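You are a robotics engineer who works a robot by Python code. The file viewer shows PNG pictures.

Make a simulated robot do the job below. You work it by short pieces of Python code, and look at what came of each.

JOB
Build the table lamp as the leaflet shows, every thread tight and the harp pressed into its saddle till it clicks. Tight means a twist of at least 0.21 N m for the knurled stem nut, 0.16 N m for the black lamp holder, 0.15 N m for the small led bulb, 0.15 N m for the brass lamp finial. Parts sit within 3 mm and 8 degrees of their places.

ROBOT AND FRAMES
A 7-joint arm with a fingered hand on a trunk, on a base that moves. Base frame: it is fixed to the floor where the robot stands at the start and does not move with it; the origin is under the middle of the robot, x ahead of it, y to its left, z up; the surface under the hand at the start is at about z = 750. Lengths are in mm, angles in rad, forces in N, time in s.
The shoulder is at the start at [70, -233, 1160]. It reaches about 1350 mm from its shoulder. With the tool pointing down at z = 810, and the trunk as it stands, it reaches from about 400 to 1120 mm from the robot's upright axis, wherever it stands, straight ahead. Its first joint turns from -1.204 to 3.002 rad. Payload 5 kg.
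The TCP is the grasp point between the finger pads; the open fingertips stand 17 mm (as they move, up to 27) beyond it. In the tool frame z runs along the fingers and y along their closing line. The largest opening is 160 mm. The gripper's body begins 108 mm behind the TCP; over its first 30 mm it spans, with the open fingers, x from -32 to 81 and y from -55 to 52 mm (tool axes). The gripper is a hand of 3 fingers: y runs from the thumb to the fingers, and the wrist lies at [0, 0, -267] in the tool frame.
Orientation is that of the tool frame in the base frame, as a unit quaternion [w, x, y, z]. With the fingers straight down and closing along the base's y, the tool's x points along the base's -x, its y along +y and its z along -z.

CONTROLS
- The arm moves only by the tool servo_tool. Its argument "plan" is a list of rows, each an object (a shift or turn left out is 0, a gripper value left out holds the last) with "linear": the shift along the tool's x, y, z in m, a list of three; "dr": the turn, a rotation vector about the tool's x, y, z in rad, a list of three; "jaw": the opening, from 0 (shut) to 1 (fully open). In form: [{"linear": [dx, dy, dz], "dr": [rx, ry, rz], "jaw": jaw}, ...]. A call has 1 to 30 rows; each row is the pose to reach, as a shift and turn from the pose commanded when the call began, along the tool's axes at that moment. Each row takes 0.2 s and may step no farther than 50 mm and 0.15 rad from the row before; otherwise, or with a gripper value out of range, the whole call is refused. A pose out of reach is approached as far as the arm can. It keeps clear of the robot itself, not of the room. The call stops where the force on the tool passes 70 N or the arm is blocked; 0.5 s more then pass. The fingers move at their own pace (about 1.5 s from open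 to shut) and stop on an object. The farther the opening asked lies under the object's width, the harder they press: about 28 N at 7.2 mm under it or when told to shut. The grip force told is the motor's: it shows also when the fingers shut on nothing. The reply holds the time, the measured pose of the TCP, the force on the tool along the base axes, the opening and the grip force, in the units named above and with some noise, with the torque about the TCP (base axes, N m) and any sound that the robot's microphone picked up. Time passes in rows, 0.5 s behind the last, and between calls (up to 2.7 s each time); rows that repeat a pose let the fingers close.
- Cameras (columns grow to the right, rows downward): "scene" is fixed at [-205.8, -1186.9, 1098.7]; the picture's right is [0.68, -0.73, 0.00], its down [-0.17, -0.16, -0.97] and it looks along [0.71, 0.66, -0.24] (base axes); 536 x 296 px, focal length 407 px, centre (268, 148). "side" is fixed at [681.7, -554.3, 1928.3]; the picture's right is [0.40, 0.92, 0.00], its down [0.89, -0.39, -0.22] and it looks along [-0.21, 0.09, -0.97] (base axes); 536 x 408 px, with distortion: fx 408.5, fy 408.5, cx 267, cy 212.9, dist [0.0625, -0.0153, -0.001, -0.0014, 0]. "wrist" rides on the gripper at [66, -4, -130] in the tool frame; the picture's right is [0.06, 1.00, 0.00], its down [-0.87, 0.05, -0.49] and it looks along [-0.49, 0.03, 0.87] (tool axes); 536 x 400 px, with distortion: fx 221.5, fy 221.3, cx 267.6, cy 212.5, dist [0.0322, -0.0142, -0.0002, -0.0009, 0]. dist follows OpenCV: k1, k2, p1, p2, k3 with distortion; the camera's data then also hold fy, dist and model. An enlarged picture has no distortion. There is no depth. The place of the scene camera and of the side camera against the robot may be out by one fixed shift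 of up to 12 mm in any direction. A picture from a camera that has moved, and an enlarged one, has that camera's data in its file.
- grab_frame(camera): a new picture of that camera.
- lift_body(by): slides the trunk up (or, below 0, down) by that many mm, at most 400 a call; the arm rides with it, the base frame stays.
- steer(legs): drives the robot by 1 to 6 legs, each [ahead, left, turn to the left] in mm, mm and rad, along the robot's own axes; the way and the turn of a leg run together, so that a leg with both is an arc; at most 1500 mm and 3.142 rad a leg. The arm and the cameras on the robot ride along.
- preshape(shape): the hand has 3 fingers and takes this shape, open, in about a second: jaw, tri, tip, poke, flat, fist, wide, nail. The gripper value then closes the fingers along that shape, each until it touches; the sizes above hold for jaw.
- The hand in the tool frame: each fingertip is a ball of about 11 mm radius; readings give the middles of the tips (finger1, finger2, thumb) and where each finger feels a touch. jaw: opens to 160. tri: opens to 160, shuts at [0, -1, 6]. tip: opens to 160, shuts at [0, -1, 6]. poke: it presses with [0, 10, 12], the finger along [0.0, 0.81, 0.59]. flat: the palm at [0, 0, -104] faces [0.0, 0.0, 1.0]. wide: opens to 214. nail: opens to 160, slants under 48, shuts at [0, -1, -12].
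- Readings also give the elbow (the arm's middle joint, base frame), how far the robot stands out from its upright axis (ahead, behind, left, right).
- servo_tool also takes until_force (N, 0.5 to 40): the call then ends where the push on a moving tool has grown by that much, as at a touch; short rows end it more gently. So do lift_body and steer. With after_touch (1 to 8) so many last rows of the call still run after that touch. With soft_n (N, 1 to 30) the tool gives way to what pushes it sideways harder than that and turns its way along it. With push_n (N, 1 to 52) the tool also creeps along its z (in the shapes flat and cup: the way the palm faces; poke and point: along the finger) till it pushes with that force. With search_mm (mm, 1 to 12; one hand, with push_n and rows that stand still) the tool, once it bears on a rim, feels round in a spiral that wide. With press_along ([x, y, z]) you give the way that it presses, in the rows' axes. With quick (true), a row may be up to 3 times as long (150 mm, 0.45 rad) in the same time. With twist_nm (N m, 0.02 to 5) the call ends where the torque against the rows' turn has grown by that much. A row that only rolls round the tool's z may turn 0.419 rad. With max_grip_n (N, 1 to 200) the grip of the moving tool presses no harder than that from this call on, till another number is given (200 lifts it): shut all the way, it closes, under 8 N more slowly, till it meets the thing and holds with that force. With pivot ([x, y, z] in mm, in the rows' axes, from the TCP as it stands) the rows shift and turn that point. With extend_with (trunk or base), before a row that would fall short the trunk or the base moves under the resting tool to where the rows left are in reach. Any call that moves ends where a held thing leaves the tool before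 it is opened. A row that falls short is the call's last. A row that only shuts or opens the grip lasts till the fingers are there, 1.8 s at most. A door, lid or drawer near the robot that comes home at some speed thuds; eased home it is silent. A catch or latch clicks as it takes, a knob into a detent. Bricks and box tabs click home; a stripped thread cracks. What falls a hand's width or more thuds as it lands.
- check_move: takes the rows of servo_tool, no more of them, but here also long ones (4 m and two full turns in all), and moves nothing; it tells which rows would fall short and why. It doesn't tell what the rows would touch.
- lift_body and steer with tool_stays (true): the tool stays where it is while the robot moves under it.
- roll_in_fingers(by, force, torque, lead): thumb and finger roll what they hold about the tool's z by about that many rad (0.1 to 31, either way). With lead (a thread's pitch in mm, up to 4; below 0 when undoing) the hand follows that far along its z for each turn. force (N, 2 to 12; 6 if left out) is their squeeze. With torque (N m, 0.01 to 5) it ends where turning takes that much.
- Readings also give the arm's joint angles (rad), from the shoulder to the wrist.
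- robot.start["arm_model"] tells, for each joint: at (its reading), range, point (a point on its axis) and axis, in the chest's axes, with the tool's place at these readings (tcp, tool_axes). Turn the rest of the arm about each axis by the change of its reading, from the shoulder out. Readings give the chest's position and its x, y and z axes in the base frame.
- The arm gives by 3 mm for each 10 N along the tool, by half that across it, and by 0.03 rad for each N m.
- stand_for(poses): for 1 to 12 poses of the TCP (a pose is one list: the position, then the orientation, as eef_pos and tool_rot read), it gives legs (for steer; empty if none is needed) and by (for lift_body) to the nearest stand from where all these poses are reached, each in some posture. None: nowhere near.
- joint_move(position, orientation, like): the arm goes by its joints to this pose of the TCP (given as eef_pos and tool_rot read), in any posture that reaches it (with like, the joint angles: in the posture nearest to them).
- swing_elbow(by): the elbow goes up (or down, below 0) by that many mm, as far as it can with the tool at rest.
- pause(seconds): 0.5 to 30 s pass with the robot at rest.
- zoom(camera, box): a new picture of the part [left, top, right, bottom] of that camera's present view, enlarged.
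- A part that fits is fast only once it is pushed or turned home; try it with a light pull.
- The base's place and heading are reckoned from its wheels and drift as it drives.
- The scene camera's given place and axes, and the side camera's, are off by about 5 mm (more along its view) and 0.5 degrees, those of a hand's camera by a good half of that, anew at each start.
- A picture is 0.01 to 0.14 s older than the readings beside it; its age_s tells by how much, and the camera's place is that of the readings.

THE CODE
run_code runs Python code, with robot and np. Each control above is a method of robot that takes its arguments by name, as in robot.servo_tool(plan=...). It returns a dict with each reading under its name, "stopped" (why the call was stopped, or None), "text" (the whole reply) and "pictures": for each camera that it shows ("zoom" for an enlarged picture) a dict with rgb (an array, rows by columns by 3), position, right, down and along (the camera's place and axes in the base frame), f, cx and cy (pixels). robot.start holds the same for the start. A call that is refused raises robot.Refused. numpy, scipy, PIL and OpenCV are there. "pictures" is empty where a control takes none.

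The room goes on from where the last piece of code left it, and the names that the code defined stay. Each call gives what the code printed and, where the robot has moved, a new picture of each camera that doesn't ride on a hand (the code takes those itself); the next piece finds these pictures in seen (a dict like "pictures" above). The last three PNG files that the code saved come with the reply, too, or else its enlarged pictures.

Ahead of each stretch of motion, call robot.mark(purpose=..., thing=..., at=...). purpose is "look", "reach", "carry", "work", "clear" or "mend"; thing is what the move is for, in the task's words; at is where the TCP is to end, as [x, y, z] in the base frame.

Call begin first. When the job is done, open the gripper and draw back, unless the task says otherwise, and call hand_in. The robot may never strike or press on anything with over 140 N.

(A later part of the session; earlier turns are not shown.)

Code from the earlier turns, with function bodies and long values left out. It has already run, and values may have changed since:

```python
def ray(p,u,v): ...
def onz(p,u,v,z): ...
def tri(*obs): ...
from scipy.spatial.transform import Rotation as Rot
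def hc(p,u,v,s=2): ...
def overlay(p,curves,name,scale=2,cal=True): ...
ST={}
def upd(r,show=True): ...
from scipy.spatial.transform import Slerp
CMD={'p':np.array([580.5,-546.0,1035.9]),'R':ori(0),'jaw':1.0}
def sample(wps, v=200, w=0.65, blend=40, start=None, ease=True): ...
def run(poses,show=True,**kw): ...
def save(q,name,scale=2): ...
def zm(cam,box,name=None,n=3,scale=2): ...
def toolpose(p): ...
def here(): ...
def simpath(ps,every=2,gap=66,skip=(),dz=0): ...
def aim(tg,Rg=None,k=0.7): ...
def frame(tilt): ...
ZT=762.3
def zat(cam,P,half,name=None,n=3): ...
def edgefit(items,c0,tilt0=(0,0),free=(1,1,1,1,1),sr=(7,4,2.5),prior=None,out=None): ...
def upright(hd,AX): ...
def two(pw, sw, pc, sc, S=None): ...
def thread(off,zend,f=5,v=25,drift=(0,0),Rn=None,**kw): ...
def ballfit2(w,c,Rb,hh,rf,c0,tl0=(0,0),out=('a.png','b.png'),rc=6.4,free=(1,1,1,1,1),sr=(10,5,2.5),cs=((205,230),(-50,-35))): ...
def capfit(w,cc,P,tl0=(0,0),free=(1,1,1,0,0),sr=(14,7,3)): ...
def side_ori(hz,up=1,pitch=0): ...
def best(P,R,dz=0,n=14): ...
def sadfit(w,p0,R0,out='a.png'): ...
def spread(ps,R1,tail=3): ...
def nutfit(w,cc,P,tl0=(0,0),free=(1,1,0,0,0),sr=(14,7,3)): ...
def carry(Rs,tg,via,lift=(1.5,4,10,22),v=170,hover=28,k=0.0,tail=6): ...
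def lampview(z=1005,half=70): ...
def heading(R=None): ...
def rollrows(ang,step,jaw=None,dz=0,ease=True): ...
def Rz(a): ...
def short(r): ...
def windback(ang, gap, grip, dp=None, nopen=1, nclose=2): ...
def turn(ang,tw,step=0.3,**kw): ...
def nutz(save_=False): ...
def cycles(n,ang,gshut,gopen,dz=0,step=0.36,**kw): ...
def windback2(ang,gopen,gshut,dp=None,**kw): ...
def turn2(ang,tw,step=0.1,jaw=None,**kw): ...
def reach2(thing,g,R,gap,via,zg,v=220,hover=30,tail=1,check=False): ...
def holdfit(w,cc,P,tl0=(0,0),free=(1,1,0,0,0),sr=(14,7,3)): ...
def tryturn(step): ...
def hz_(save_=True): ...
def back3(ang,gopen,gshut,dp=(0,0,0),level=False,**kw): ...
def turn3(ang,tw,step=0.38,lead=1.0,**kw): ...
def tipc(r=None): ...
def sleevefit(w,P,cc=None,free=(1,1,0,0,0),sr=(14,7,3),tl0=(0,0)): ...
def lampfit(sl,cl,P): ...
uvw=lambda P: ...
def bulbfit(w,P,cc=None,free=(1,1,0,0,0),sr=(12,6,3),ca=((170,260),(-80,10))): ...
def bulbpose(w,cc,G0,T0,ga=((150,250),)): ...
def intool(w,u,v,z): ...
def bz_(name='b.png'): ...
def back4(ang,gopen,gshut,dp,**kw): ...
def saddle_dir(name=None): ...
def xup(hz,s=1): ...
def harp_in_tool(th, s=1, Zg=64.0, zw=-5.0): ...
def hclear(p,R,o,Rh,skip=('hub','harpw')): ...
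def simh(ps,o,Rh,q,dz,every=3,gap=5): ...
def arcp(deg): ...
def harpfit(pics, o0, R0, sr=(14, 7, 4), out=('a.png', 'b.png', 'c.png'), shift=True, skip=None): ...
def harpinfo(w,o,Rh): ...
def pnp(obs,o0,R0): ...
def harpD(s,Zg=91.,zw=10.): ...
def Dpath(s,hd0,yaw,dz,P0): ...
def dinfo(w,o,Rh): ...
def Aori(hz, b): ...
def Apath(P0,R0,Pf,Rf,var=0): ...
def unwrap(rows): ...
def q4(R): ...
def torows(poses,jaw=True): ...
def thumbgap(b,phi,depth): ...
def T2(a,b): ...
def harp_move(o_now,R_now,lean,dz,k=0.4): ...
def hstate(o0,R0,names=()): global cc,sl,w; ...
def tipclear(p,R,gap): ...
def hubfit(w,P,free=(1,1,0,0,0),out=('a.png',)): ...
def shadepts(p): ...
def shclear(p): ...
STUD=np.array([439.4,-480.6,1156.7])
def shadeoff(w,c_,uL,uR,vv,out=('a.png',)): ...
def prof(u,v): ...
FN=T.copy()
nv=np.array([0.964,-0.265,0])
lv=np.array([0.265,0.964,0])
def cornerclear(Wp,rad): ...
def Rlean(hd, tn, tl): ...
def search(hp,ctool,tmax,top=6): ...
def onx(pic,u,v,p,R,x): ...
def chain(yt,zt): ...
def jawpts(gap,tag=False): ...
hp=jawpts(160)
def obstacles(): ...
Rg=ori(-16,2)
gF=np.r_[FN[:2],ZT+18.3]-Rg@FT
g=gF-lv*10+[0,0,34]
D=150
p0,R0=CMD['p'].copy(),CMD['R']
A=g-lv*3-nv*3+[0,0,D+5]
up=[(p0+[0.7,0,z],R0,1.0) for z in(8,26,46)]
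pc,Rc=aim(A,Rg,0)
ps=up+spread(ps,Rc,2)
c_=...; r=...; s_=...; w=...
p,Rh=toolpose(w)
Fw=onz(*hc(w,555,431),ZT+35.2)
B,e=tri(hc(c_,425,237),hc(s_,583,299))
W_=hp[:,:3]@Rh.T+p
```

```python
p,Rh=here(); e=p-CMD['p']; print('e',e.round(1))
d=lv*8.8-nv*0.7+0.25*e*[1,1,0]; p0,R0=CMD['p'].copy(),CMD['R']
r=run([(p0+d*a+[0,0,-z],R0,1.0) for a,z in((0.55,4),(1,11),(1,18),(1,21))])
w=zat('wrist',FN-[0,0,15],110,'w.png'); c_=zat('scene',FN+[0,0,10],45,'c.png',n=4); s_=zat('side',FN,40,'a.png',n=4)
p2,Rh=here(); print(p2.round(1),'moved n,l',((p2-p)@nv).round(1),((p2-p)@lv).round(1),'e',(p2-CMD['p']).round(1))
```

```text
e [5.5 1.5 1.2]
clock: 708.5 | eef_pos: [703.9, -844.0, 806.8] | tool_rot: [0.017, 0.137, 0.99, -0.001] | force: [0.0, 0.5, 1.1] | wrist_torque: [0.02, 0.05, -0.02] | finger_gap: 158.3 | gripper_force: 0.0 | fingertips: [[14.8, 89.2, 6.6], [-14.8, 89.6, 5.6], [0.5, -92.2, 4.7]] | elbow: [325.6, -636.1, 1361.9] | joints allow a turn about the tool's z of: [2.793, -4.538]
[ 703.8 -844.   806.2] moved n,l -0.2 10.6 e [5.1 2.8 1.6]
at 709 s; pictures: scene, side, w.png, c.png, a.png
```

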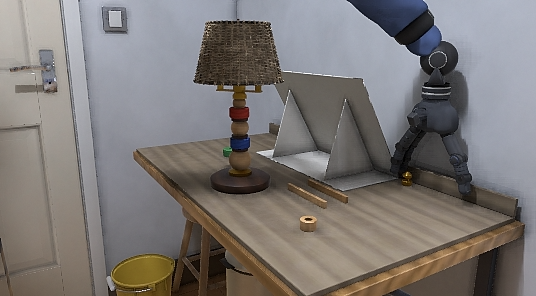

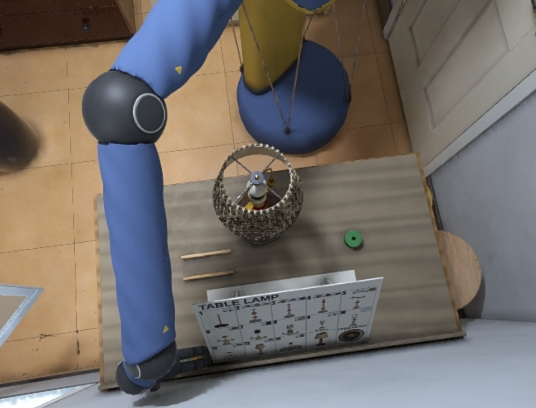

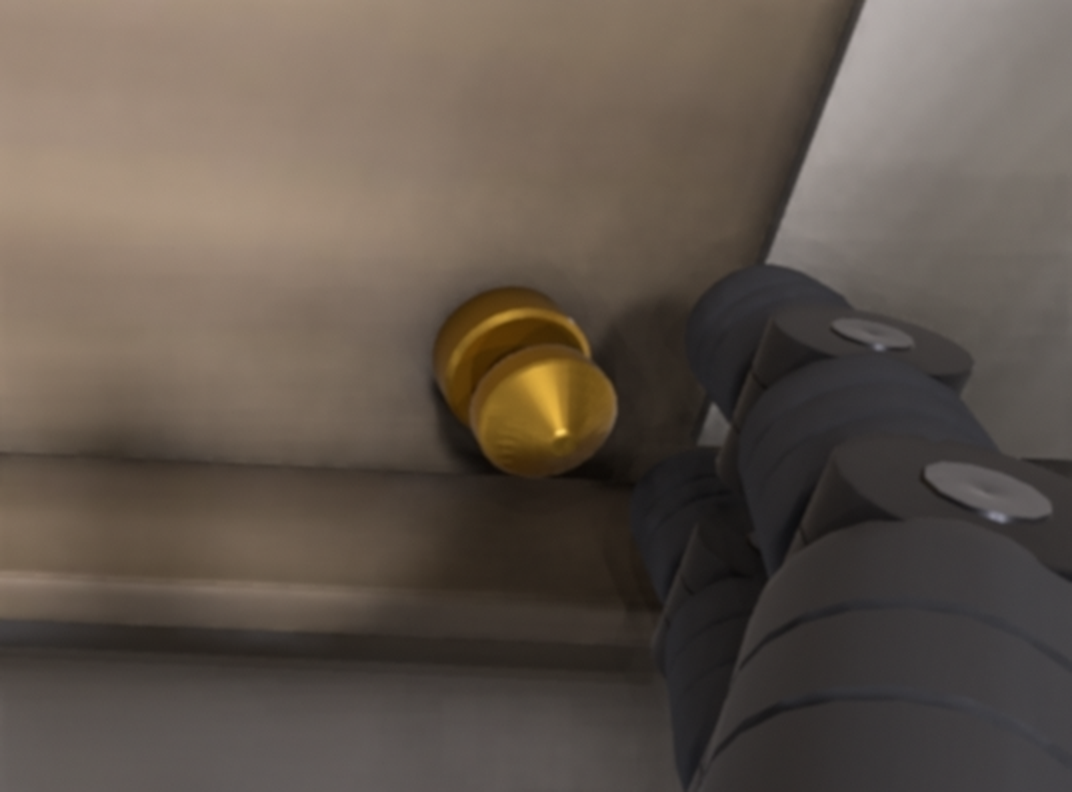

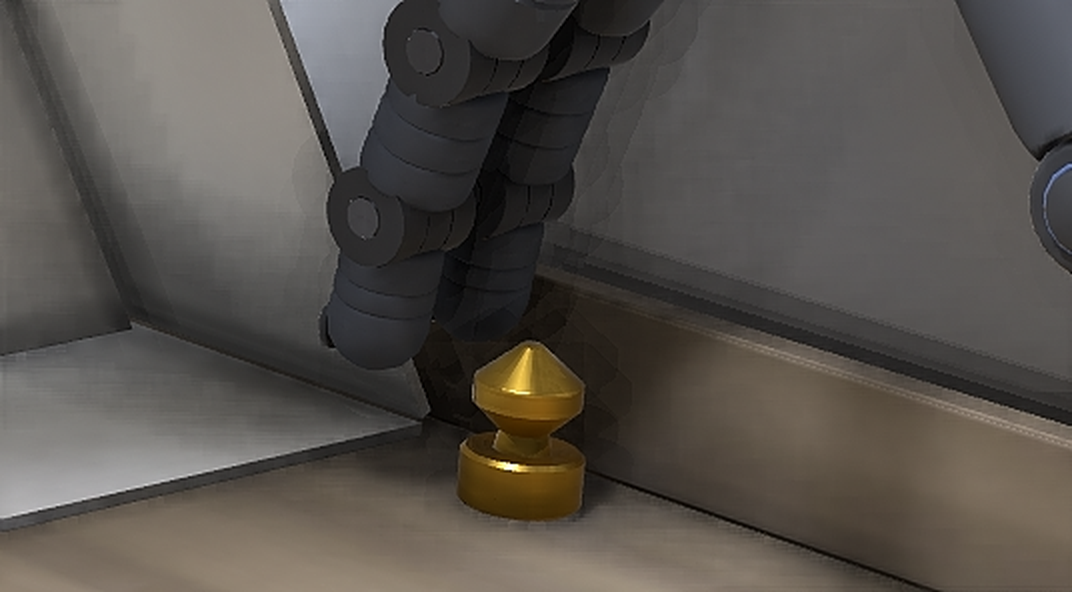

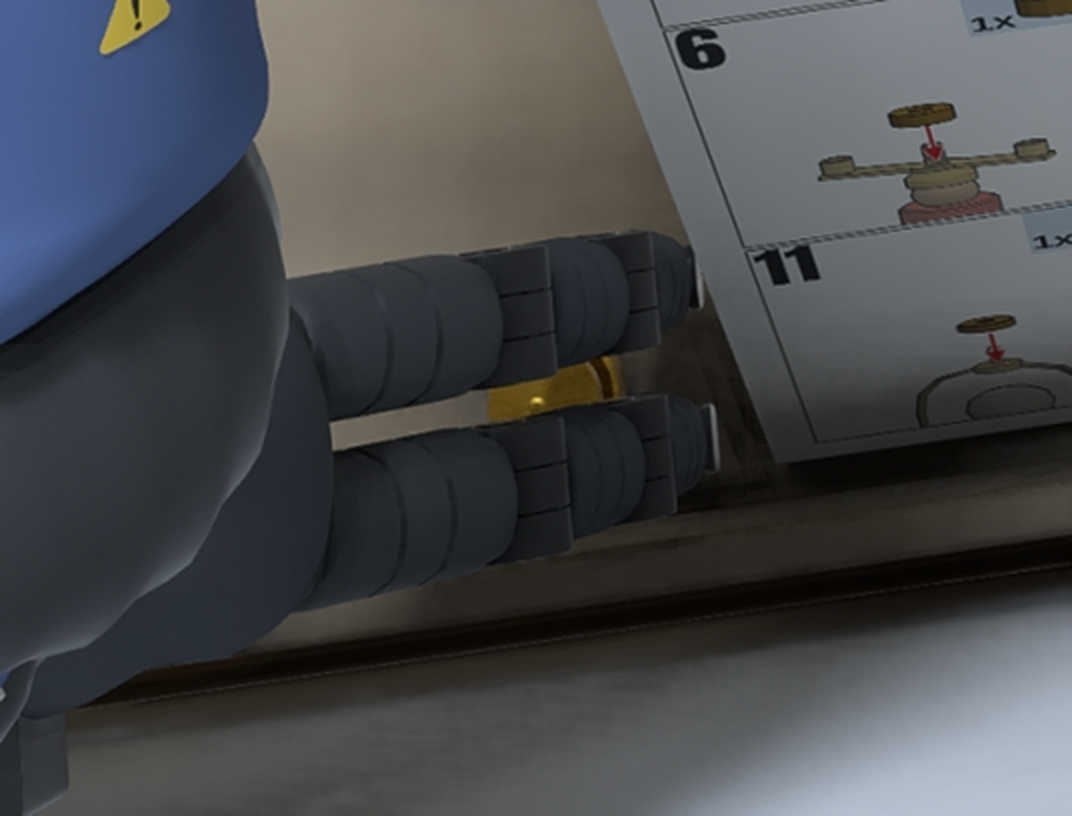

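```python
p,Rh=here(); pw,Rw=toolpose(w); Fw=onz(*hc(w,561,436),ZT+35.2); print('finial in tool',(Rw.T@(Fw-pw)).round(1))
dz=p[2]-786.8; d=-lv*1.5; p0,R0=CMD['p'].copy(),CMD['R']
r=run([(p0+d*a+[0,0,-dz*z],R0,1.0) for a,z in((0.5,0.25),(1,0.5),(1,0.75),(1,1))],until_force=4)
w=zat('wrist',FN-[0,0,15],110,'w.png'); c_=zat('scene',FN+[0,0,0]-lv*70,60,'c.png',n=4)
p2,Rh=here(); print(p2.round(1),'moved n,l',((p2-p)@nv).round(1),((p2-p)@lv).round(1),'e',(p2-CMD['p']).round(1),[round(float((p2+Rh@np.array(f))[2]-ZT),1) for f in ST['fingertips']])
```

```text
finial in tool [-2.5 64.9  8.6]
clock: 709.8 | eef_pos: [702.9, -846.5, 786.6] | tool_rot: [0.017, 0.137, 0.99, -0.001] | force: [0.3, 0.1, 0.7] | wrist_torque: [0.01, 0.0, 0.0] | finger_gap: 158.3 | gripper_force: 0.1 | fingertips: [[14.8, 89.2, 6.6], [-14.8, 89.6, 5.6], [0.5, -92.2, 4.7]] | elbow: [325.9, -632.9, 1349.5] | joints allow a turn about the tool's z of: [2.618, -4.538]
[ 702.9 -846.5  786.4] moved n,l -0.2 -2.6 e [4.6 1.8 1.2] [17.1, 19.2, 19.2]
at 710 s; pictures: scene, side, w.png, c.png
```

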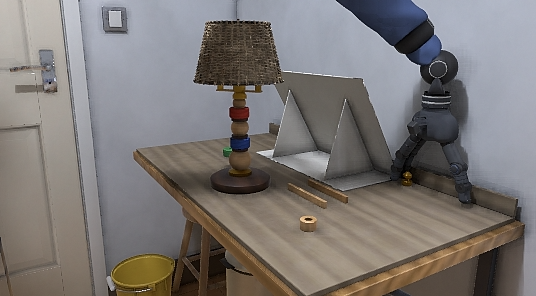

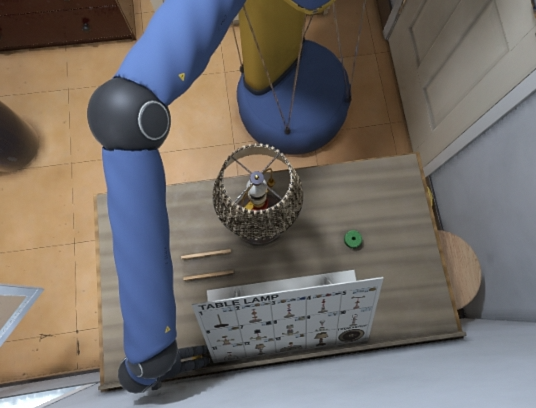

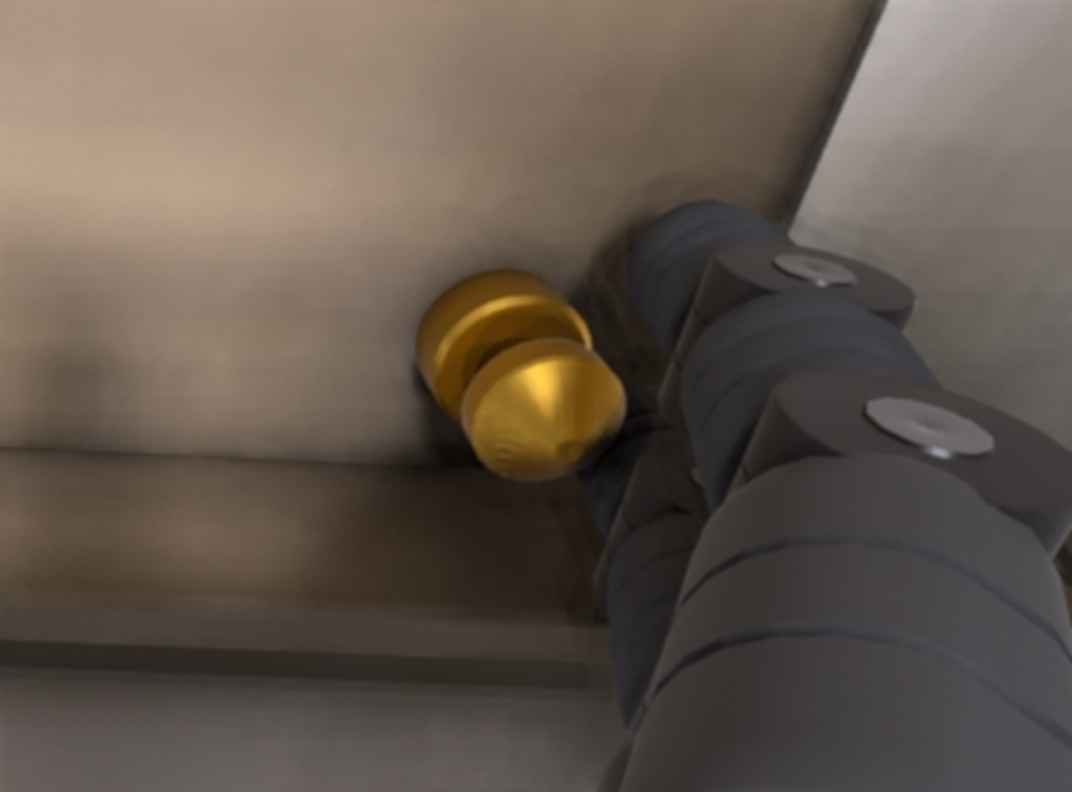

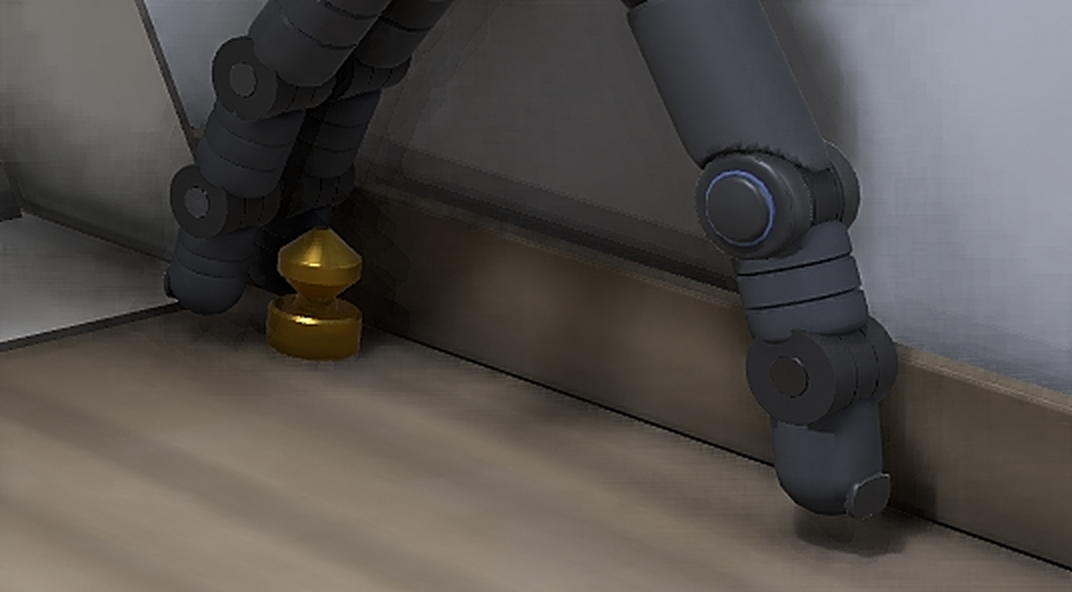

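```python
p0,R0=CMD['p'].copy(),CMD['R']
gaps=[153,146,138,128,116,102,88,74,60,47,35,25,17,8,0]
r=run([(p0,R0,G/160) for G in gaps],max_grip_n=9)
p2,Rh=here(); print(p2.round(1))
w=zat('wrist',p2,60,'w.png'); c_=zat('scene',p2,30,'c.png',n=4)
```

```text
clock: 718.1 | eef_pos: [702.9, -846.4, 786.5] | tool_rot: [0.017, 0.137, 0.99, -0.001] | force: [0.4, 0.6, -0.1] | mean force: [0.12, 0.11, 0.06] | wrist_torque: [-0.03, 0.01, 0.02] | finger_gap: 19.1 | gripper_force: 9.7 | fingertips: [[14.5, 18.4, 5.5], [-14.5, 17.0, 5.1], [0.3, -16.6, 3.5]] | touch: [[9.0, 12.8, 5.0], [-7.9, 12.2, 1.9], [-0.4, -6.6, 2.2]] | elbow: [325.9, -632.9, 1349.5] | joints allow a turn about the tool's z of: [2.618, -4.538]
[ 702.9 -846.5  786.3]
at 718 s; pictures: scene, side, w.png, c.png
```

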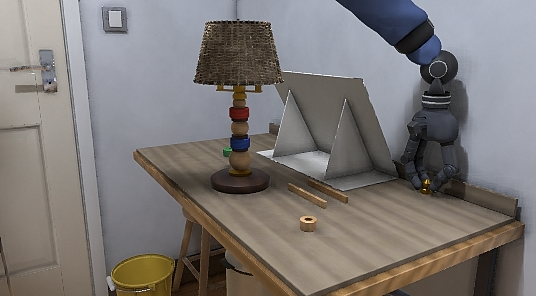

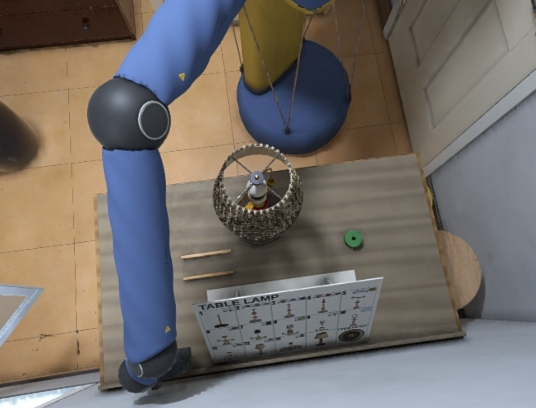

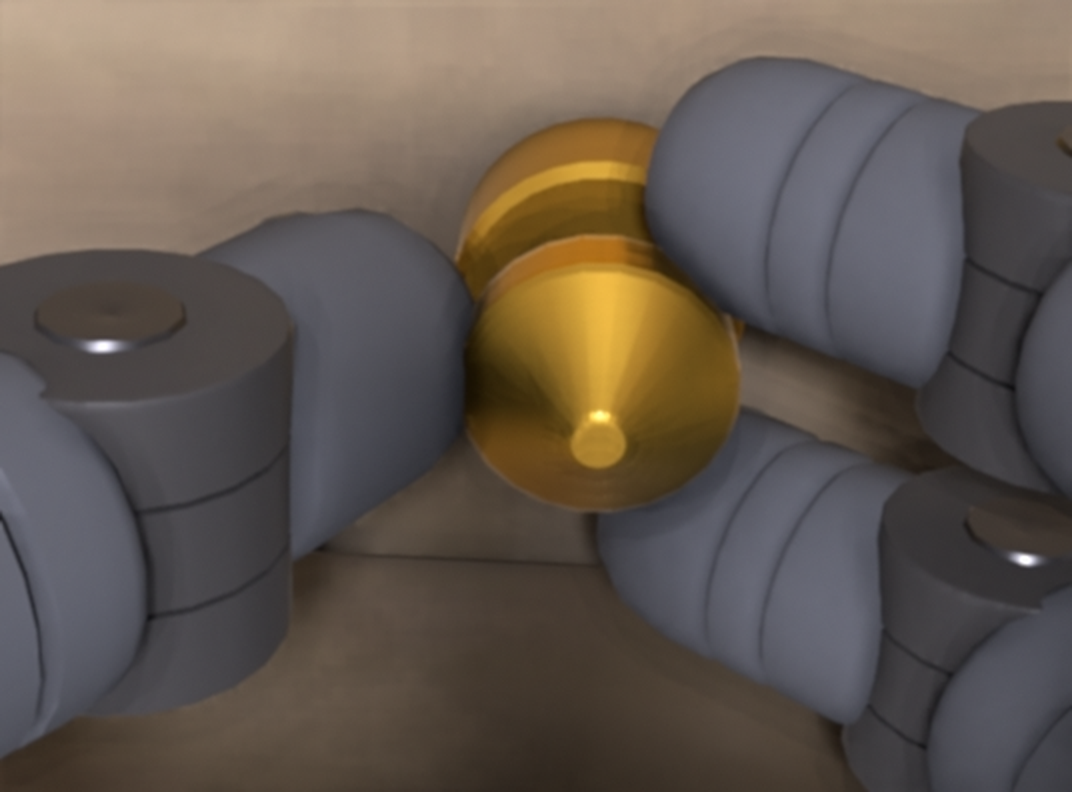

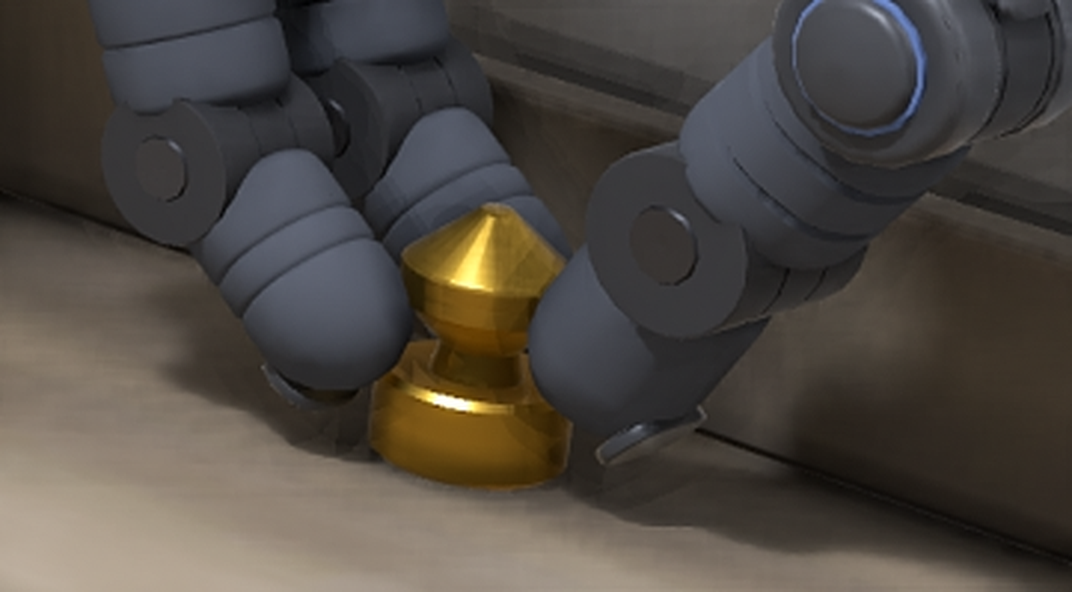

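```python
robot.mark(purpose='carry',thing='brass lamp finial',at=[439.3,-480.8,1178.])
r=upd(robot.lift_body(by=150)); CMD['p']=CMD['p']+[0,0,150]
p2,Rh=here(); print(p2.round(1),(p2-CMD['p']).round(1))
w=zat('wrist',p2,60,'w.png',n=4); c_=zat('scene',p2-[0,0,6],22,'c.png',n=6)
```

```text
clock: 720.5 | eef_pos: [702.0, -846.2, 935.1] | tool_rot: [0.017, 0.137, 0.99, -0.001] | force: [-0.3, 0.0, -0.8] | wrist_torque: [0.02, -0.01, -0.03] | finger_gap: 15.0 | gripper_force: 9.2 | fingertips: [[14.4, 17.6, 6.3], [-14.5, 17.0, 5.1], [-0.4, -15.9, 3.7]] | touch: [[8.7, 13.8, 7.6], [-8.7, 12.9, 3.8], [-0.5, -5.7, 2.7]] | elbow: [328.5, -636.7, 1499.4]
[ 703.1 -846.6  935.4] [4.8 1.7 0.2]
at 720 s; pictures: scene, side, w.png, c.png
```

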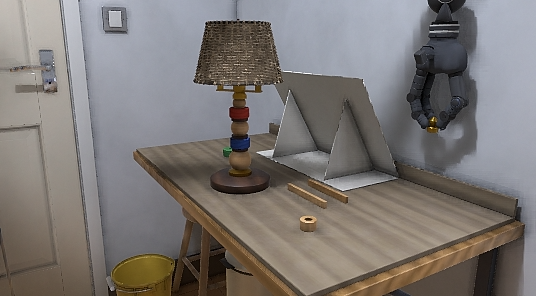

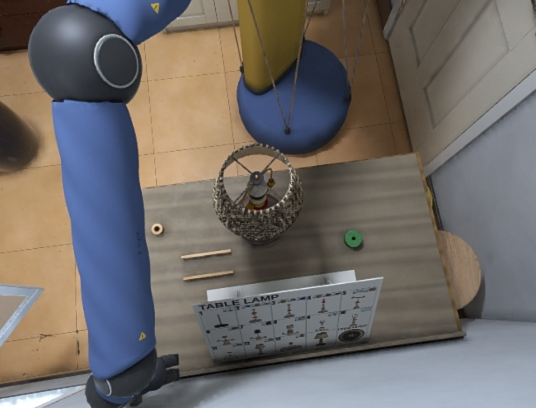

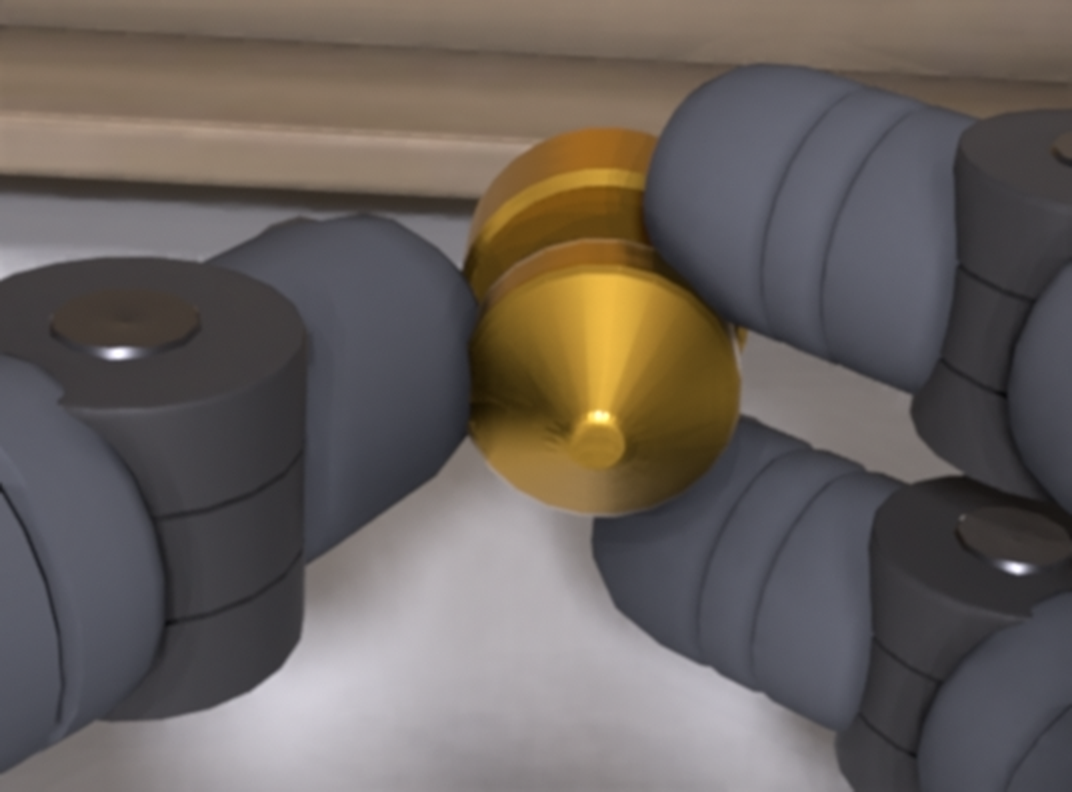

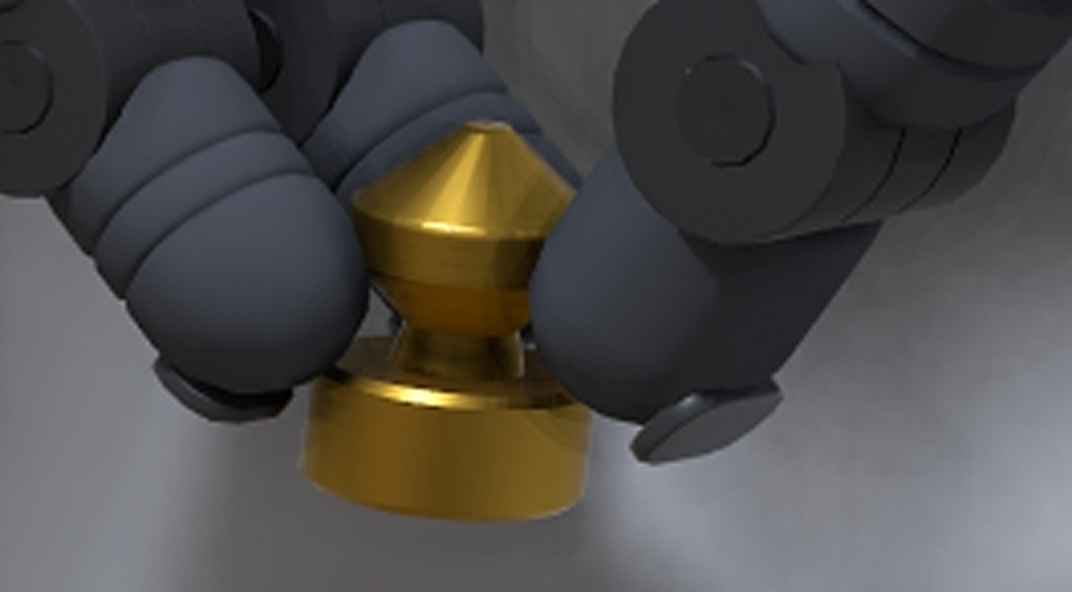

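```python
Tp,e=tri(hc(w,598,443),hc(c_,489,125)); print(Tp,e)
def finfit(w,c_,Tp,tl0=(0,0),out=('a.png','b.png'),sr=(5,3,2),it=None):
    x=Tp
    it=it or [(w,1.9,-0.3,(-180,180)),(w,11.0,-7.9,(100,250)),(w,11.0,-12.6,(-25,20)),(w,12.5,-25.0,(-50,10)),(w,12.3,-34.6,(-35,15)),
        (c_,12.3,-34.9,(-70,70)),(c_,12.5,(-27,-33),-1,'C'),(c_,12.5,(-27,-33),1,'C'),(c_,11,-7.9,(-80,20)),(c_,1.7,0,(120,240))]
    return edgefit(it,Tp,tl0,sr=sr,out=out)
c,tl,m=finfit(w,c_,Tp,sr=(7,4,2.5)); p,Rh=toolpose(w); ax=frame(tl)[:,2]
print(c.round(1),np.degrees(tl).round(1),m,'tip in tool',(Rh.T@(c-p)).round(1),'axis in tool',(Rh.T@ax).round(3),'bottom',(Rh.T@(c-ax*35.2-p)).round(1))
```

```text
[ 702.39371205 -841.33312907  944.93915466] [np.float64(0.5732074337936555), np.float64(0.5732074337935348)]
[ 702.4 -841.8  944.9] [ 2.8 -3.9] 1.087943174297394 tip in tool [ 2.4  4.5 -9.4] axis in tool [ 0.021 -0.063 -0.998] bottom [ 1.7  6.7 25.7]
at 720 s; pictures: a.png, b.png
```

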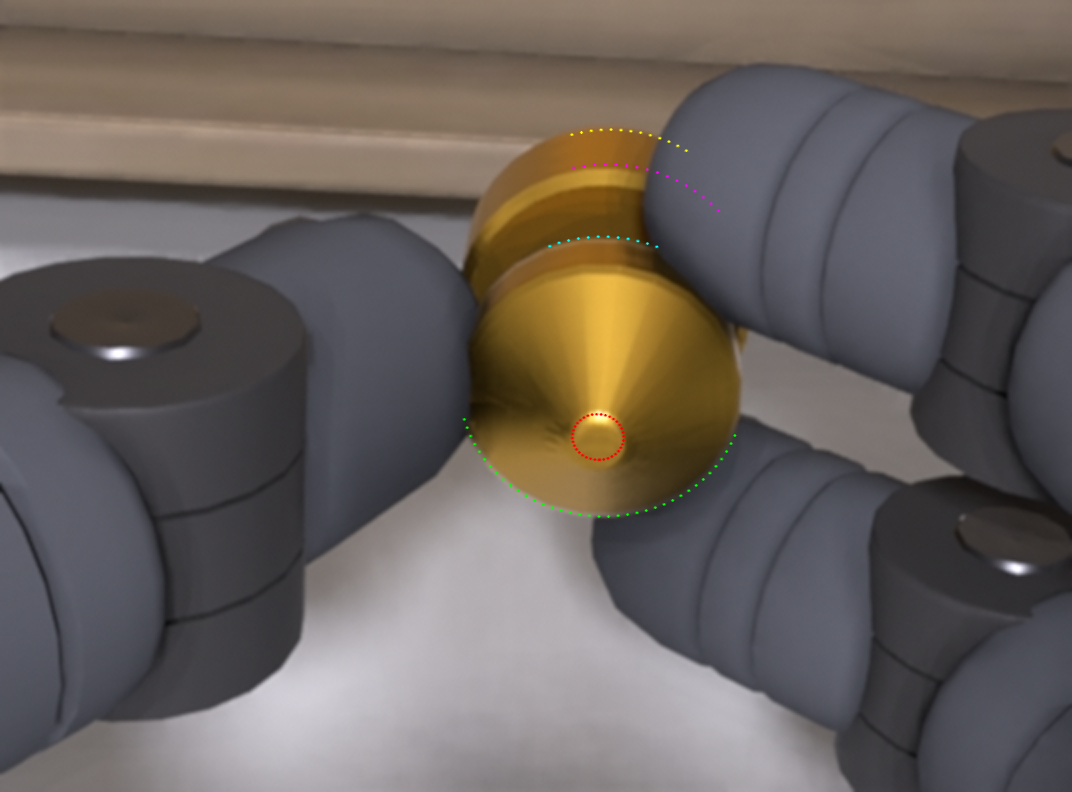

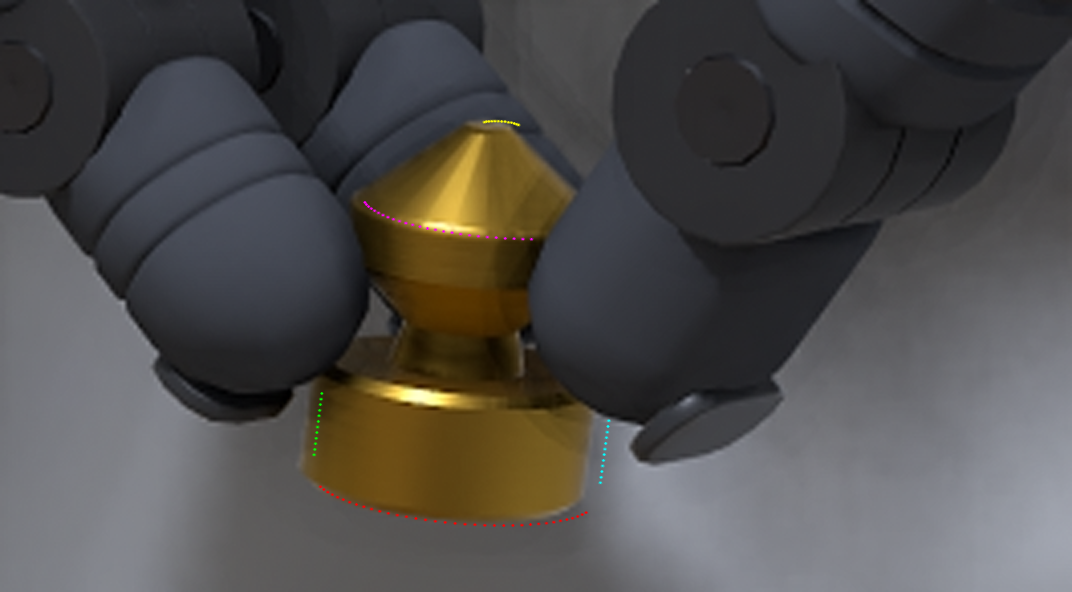

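```python
itw=[(w,1.9,-0.3,(-180,180)),(w,10.9,-7.9,(95,250)),(w,10.9,-12.6,(-12,50)),(w,12.5,-25.0,(-8,60)),(w,12.3,-34.6,(-8,45))]
p,Rh=toolpose(w)
for zt in(-10,-11.5,-13):
    T0=p+Rh@intool(w,598,443,zt)
    c,tl,m=edgefit(itw,T0,(0.04,-0.04),free=(1,1,0,1,1),sr=(7,4,2.5),out=('a.png',) if zt==-11.5 else None); ax=frame(tl)[:,2]
    print(zt,np.degrees(tl).round(1),round(m,2),'tip',(Rh.T@(c-p)).round(1),'axis',(Rh.T@ax).round(3),'bottom',(Rh.T@(c-ax*35.2-p)).round(1))
itc=[(c_,12.3,-34.9,(-70,70)),(c_,12.5,(-27,-33),-1,'C'),(c_,12.5,(-27,-33),1,'C'),(c_,11,-7.9,(-80,20)),(c_,1.7,0,(120,240)),(c_,12.5,-25,(-70,60))]
o,d=ray(*hc(c_,489,125)); T0=o+d*((Tp-o)@d)
c,tl,m=edgefit(itc,T0,(0.04,-0.04),free=(0,1,1,1,1),sr=(7,4,2.5),out=('b.png',)); ax=frame(tl)[:,2]
print('scene',np.degrees(tl).round(1),round(m,2),'tip',(Rh.T@(c-p)).round(1),'axis',(Rh.T@ax).round(3),'bottom',(Rh.T@(c-ax*35.2-p)).round(1))
```

```text
-10 [ 3. -4.] 0.75 tip [  2.8   4.4 -10. ] axis [ 0.02  -0.066 -0.998] bottom [ 2.1  6.8 25.1]
-11.5 [ 3.4 -4.1] 1.11 tip [  3.5   4.3 -11.5] axis [ 0.021 -0.074 -0.997] bottom [ 2.7  6.9 23.6]
-13 [ 6.6 -1.3] 0.69 tip [  3.6   4.1 -13. ] axis [-0.041 -0.115 -0.992] bottom [ 5.   8.1 21.9]
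scene [ 4.  -7.8] 0.79 tip [ 3.1  6.  -9.8] axis [ 0.079 -0.102 -0.992] bottom [ 0.3  9.6 25.1]
at 720 s; pictures: a.png, b.png
```

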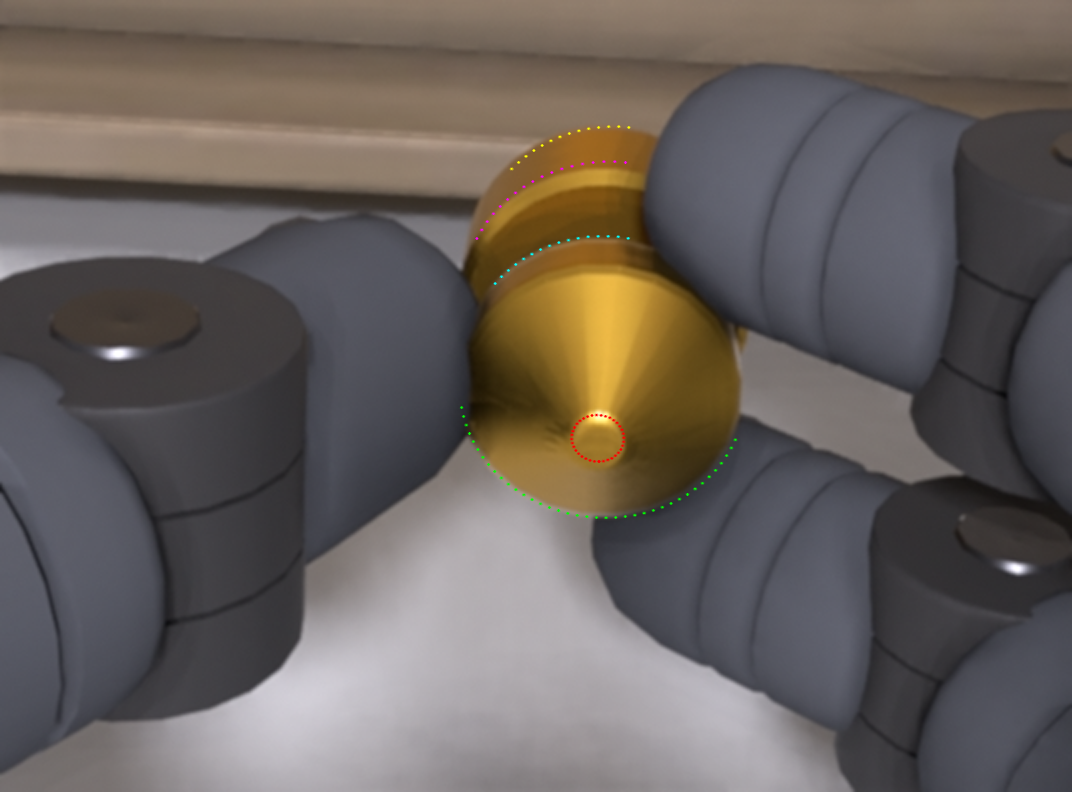

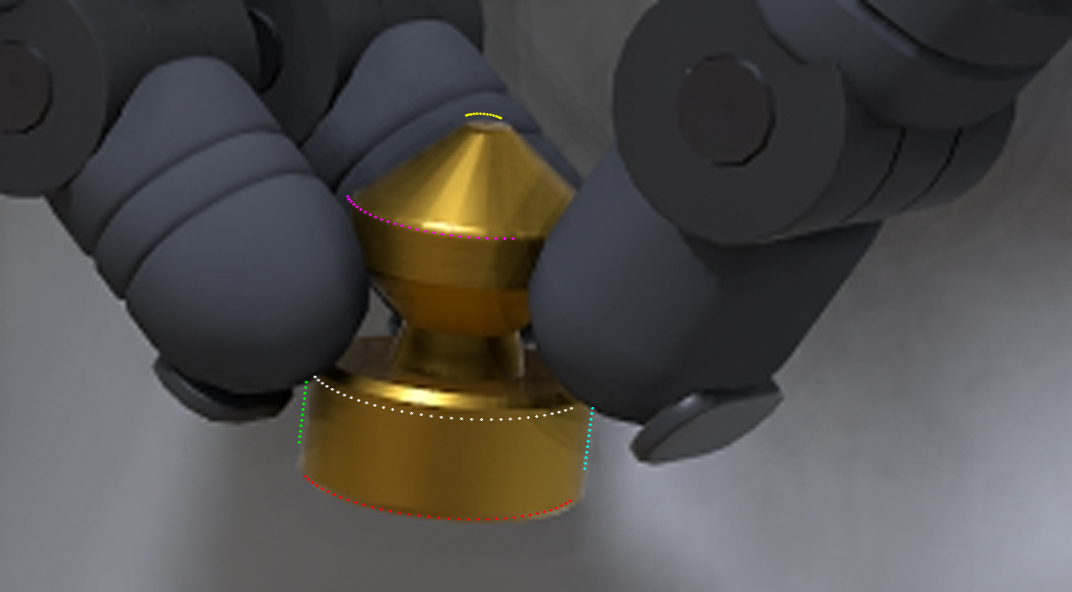

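```python
for uv,z in(((598,443),-10.5),((605,378),-2.6),((606.5,312),15)): print(intool(w,*uv,z).round(2))
def planeN(pic,a,b): n_=np.cross(ray(*hc(pic,*a))[1],ray(*hc(pic,*b))[1]); return n_/np.linalg.norm(n_)
ns=planeN(c_,(489,124),(445,450)); nw=planeN(w,(598,443),(606.5,312))
ax=np.cross(ns,nw); ax/=np.linalg.norm(ax); ax*=np.sign(ax[2]); print('axis',ax.round(3),'tool',(Rh.T@ax).round(3))
nst=Rh.T@ns; print('scene constraint',nst.round(3))
for xx in(-0.03,0,0.03): print(xx,(nst[2]-nst[0]*xx)/nst[1])
save(dict(w,rgb=np.clip(w['rgb'].astype(float),0,255).astype(np.uint8)[40:280,200:400]),'a.png',5)
```

```text
[  2.65   4.48 -10.5 ]
[ 4.03  5.14 -2.6 ]
[ 1.45  6.03 15.  ]
axis [-0.055 -0.049  0.997] tool [ 0.008 -0.06  -0.998]
scene constraint [ 0.596  0.802 -0.043]
-0.03 -0.031480145375305316
0 -0.053757804920017055
0.03 -0.0760354644647288
at 720 s; pictures: a.png
```

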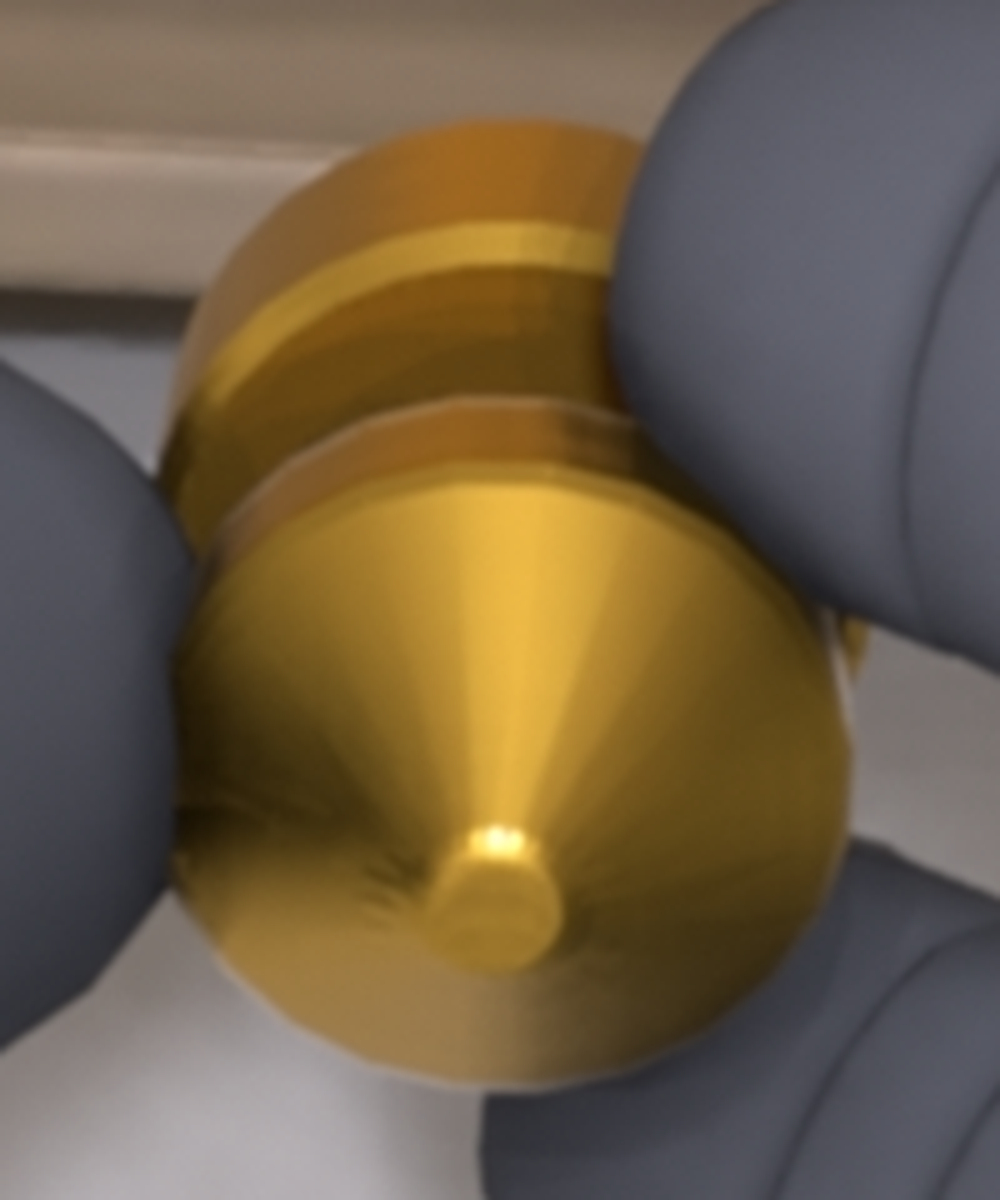

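```python
AX=np.array([0.005,-0.058,-0.998]); AX/=np.linalg.norm(AX); FB=np.array([1.8,6.5,24.8])
Rs=upright(138,AX); tg=STUD+[0,0,5]-Rs@FB; print(tg, Rs@AX)
pc,Rc=aim(tg,Rs,0); j=CMD['jaw']; R0=CMD['R']
ps=sample([([625,-832,1030],),([520,-670,1215],),(pc+[0,0,32],)],v=150,blend=60)
ps=ps[:-1]+[(pc+[0,0,dz],Rc,j) for dz in(24,14,6,2,0,0)]
n=len(ps); sl=Slerp([0,1],Rot.from_matrix([R0,Rc]))
u=np.clip((np.arange(n)-1.0)/(n-5),0,1); ps=[(a,sl(u[i]).as_matrix(),j) for i,(a,b,_) in enumerate(ps)]
print(n,max(np.linalg.norm(Rot.from_matrix(a[1].T@b[1]).as_rotvec()) for a,b in zip(ps[:-1],ps[1:])))
simpath(ps,2,gap=16,skip=('finial',)); print(robot.check_move(plan=torows(ps[:30],False))['text'])
```

```text
[ 441.34890455 -475.55871614 1186.82602691] [-0.  0.  1.]
26 0.127817225522482
Traceback (most recent call last):
  File "code277", line 3, in obstacles
    O=_ob6(); O.pop('hub',None); O['harpw']=(HWw,3); return O
  File "code254", line 4, in obstacles
    O=_ob5(); O['window']=(seg(WC,WC+[0,0,1000],40),20); return O
  File "code236", line 3, in obstacles
    O=_ob4(); S=PT['stem1']; O['globe']=(np.array([[S[0],S[1],1084.]]),22.6); O['stand']=(np.array([[353.5,-759.8,772.]]),17)
  File "code208", line 6, in obstacles
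    O['wrail']=(np.concatenate([seg(a+u*3-[0,0,z],a+u*137-[0,0,z],45) for a in(ra,r2) for z in(3,9)]),4.5)
                                    ~^~~~
ValueError: operands could not be broadcast together with shapes (3,) (26,)
at 720 s; pictures: none, as the robot has not moved
```

```python
u=lv.copy()
simpath(ps,2,gap=16,skip=('finial',)); print(robot.check_move(plan=torows(ps[:30],False))['text'])
```

```text
0 [ 688. -846.  948.] e0 m0.36 j1 [-0.8  1.9 -0.2  1.  -0.7  0.7  0.6] [ 321. -646. 1504.] [(25, 'wall'), (83, 'leaflet'), (143, 'strut0.2')]
2 [ 652. -838.  995.] e0 m0.66 j2 [-0.4  1.9 -0.5  1.1 -0.8  0.6  0.4] [ 274. -670. 1550.] [(62, 'wall'), (73, 'leaflet'), (147, 'strut0.2')]
4 [ 621. -819. 1040.] e0 m0.57 j2 [-0.2  2.  -0.7  1.3 -0.7  0.6  0.2] [ 241. -670. 1608.] [(68, 'leaflet'), (101, 'wall'), (150, 'strut0.2')]
6 [ 596. -787. 1082.] e0 m0.47 j2 [-0.1  2.1 -0.8  1.5 -0.7  0.6  0.1] [ 214. -657. 1664.] [(69, 'leaflet'), (130, 'wall'), (159, 'strut0.2')]
8 [ 572. -750. 1123.] e0 m0.37 j2 [-0.   2.2 -0.8  1.6 -0.7  0.6 -0.1] [ 188. -640. 1712.] [(103, 'leaflet'), (151, 'wall'), (160, 'shade')]
10 [ 549. -714. 1165.] e0 m0.29 j2 [ 0.   2.3 -0.8  1.7 -0.7  0.6 -0.3] [ 156. -625. 1752.] [(131, 'shade'), (145, 'leaflet'), (175, 'harpw')]
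12 [ 525. -675. 1200.] e0 m0.23 j2 [ 0.1  2.3 -0.8  1.8 -0.7  0.6 -0.5] [ 122. -617. 1777.] [(105, 'shade'), (156, 'harpw'), (182, 'leaflet')]
14 [ 502. -626. 1215.] e0 m0.21 j2 [ 0.2  2.4 -0.8  1.9 -0.8  0.5 -0.7] [  92. -623. 1783.] [(81, 'shade'), (130, 'harpw'), (160, 'globe')]
16 [ 480. -571. 1217.] e0 m0.23 j2 [ 0.3  2.3 -0.7  2.  -0.9  0.5 -0.9] [  71. -638. 1773.] [(66, 'shade'), (94, 'harpw'), (132, 'globe')]
18 [ 458. -516. 1218.] e0 m0.26 j2 [ 0.3  2.3 -0.7  2.1 -0.9  0.4 -1.1] [  61. -653. 1758.] [(64, 'harpw'), (68, 'shade'), (114, 'globe')]
20 [ 441. -476. 1211.] e0 m0.29 j4 [ 0.4  2.3 -0.6  2.2 -1.   0.4 -1.3] [  65. -666. 1741.] [(53, 'harpw'), (69, 'shade'), (105, 'globe')]
22 [ 441. -476. 1193.] e0 m0.29 j4 [ 0.4  2.2 -0.6  2.2 -1.   0.4 -1.5] [  73. -675. 1725.] [(36, 'harpw'), (53, 'shade'), (87, 'globe')]
24 [ 441. -476. 1187.] e0 m0.29 j4 [ 0.4  2.2 -0.6  2.2 -1.   0.4 -1.5] [  76. -681. 1715.] [(30, 'harpw'), (48, 'shade'), (81, 'globe')]
25 [ 441. -476. 1187.] e0 m0.29 j4 [ 0.4  2.2 -0.6  2.2 -1.   0.4 -1.5] [  75. -683. 1713.] [(30, 'harpw'), (48, 'shade'), (81, 'globe')]
every row is in reach
fingertips at the last pose, as now bent (base frame): [[444.0, -497.0, 1181.0], [422.0, -476.0, 1182.0], [454.0, -463.0, 1186.0]]
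at 720 s; pictures: scene, side
```

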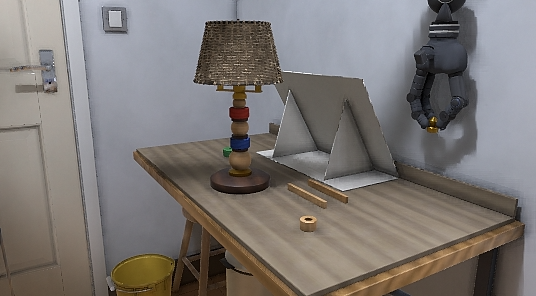

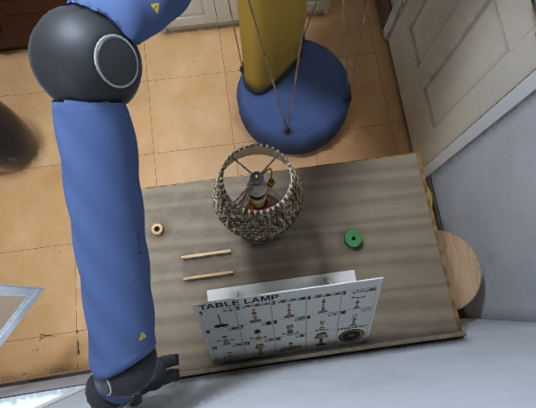

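```python
r=run(ps)
p2,Rh=here(); print(p2.round(1),(p2-CMD['p']).round(1),'axis',(Rh@AX).round(3))
w=zat('wrist',STUD+[0,0,10],60,'w.png',n=4); c_=zat('scene',STUD+[0,0,10],22,'c.png',n=6); s_=zat('side',STUD+[0,0,10],30,'a.png',n=4)
```

```text
clock: 726.5 | eef_pos: [445.3, -474.0, 1189.3] | tool_rot: [-0.028, 0.933, -0.358, 0.011] | force: [-0.1, -0.6, -0.6] | wrist_torque: [0.01, -0.02, -0.01] | finger_gap: 15.6 | gripper_force: 9.2 | fingertips: [[14.4, 17.6, 6.3], [-14.7, 15.6, 5.4], [0.7, -14.2, 3.1]] | touch: [[9.1, 12.8, 4.1], [-7.5, 11.9, 3.3], [0.5, -5.3, 3.0]] | elbow: [79.4, -640.1, 1764.1] | joints allow a turn about the tool's z of: [4.538, -1.571]
[ 444.  -473.  1189.5] [2.7 2.6 2.7] axis [ 0.005 -0.006  1.   ]
at 727 s; pictures: scene, side, w.png, c.png, a.png
```

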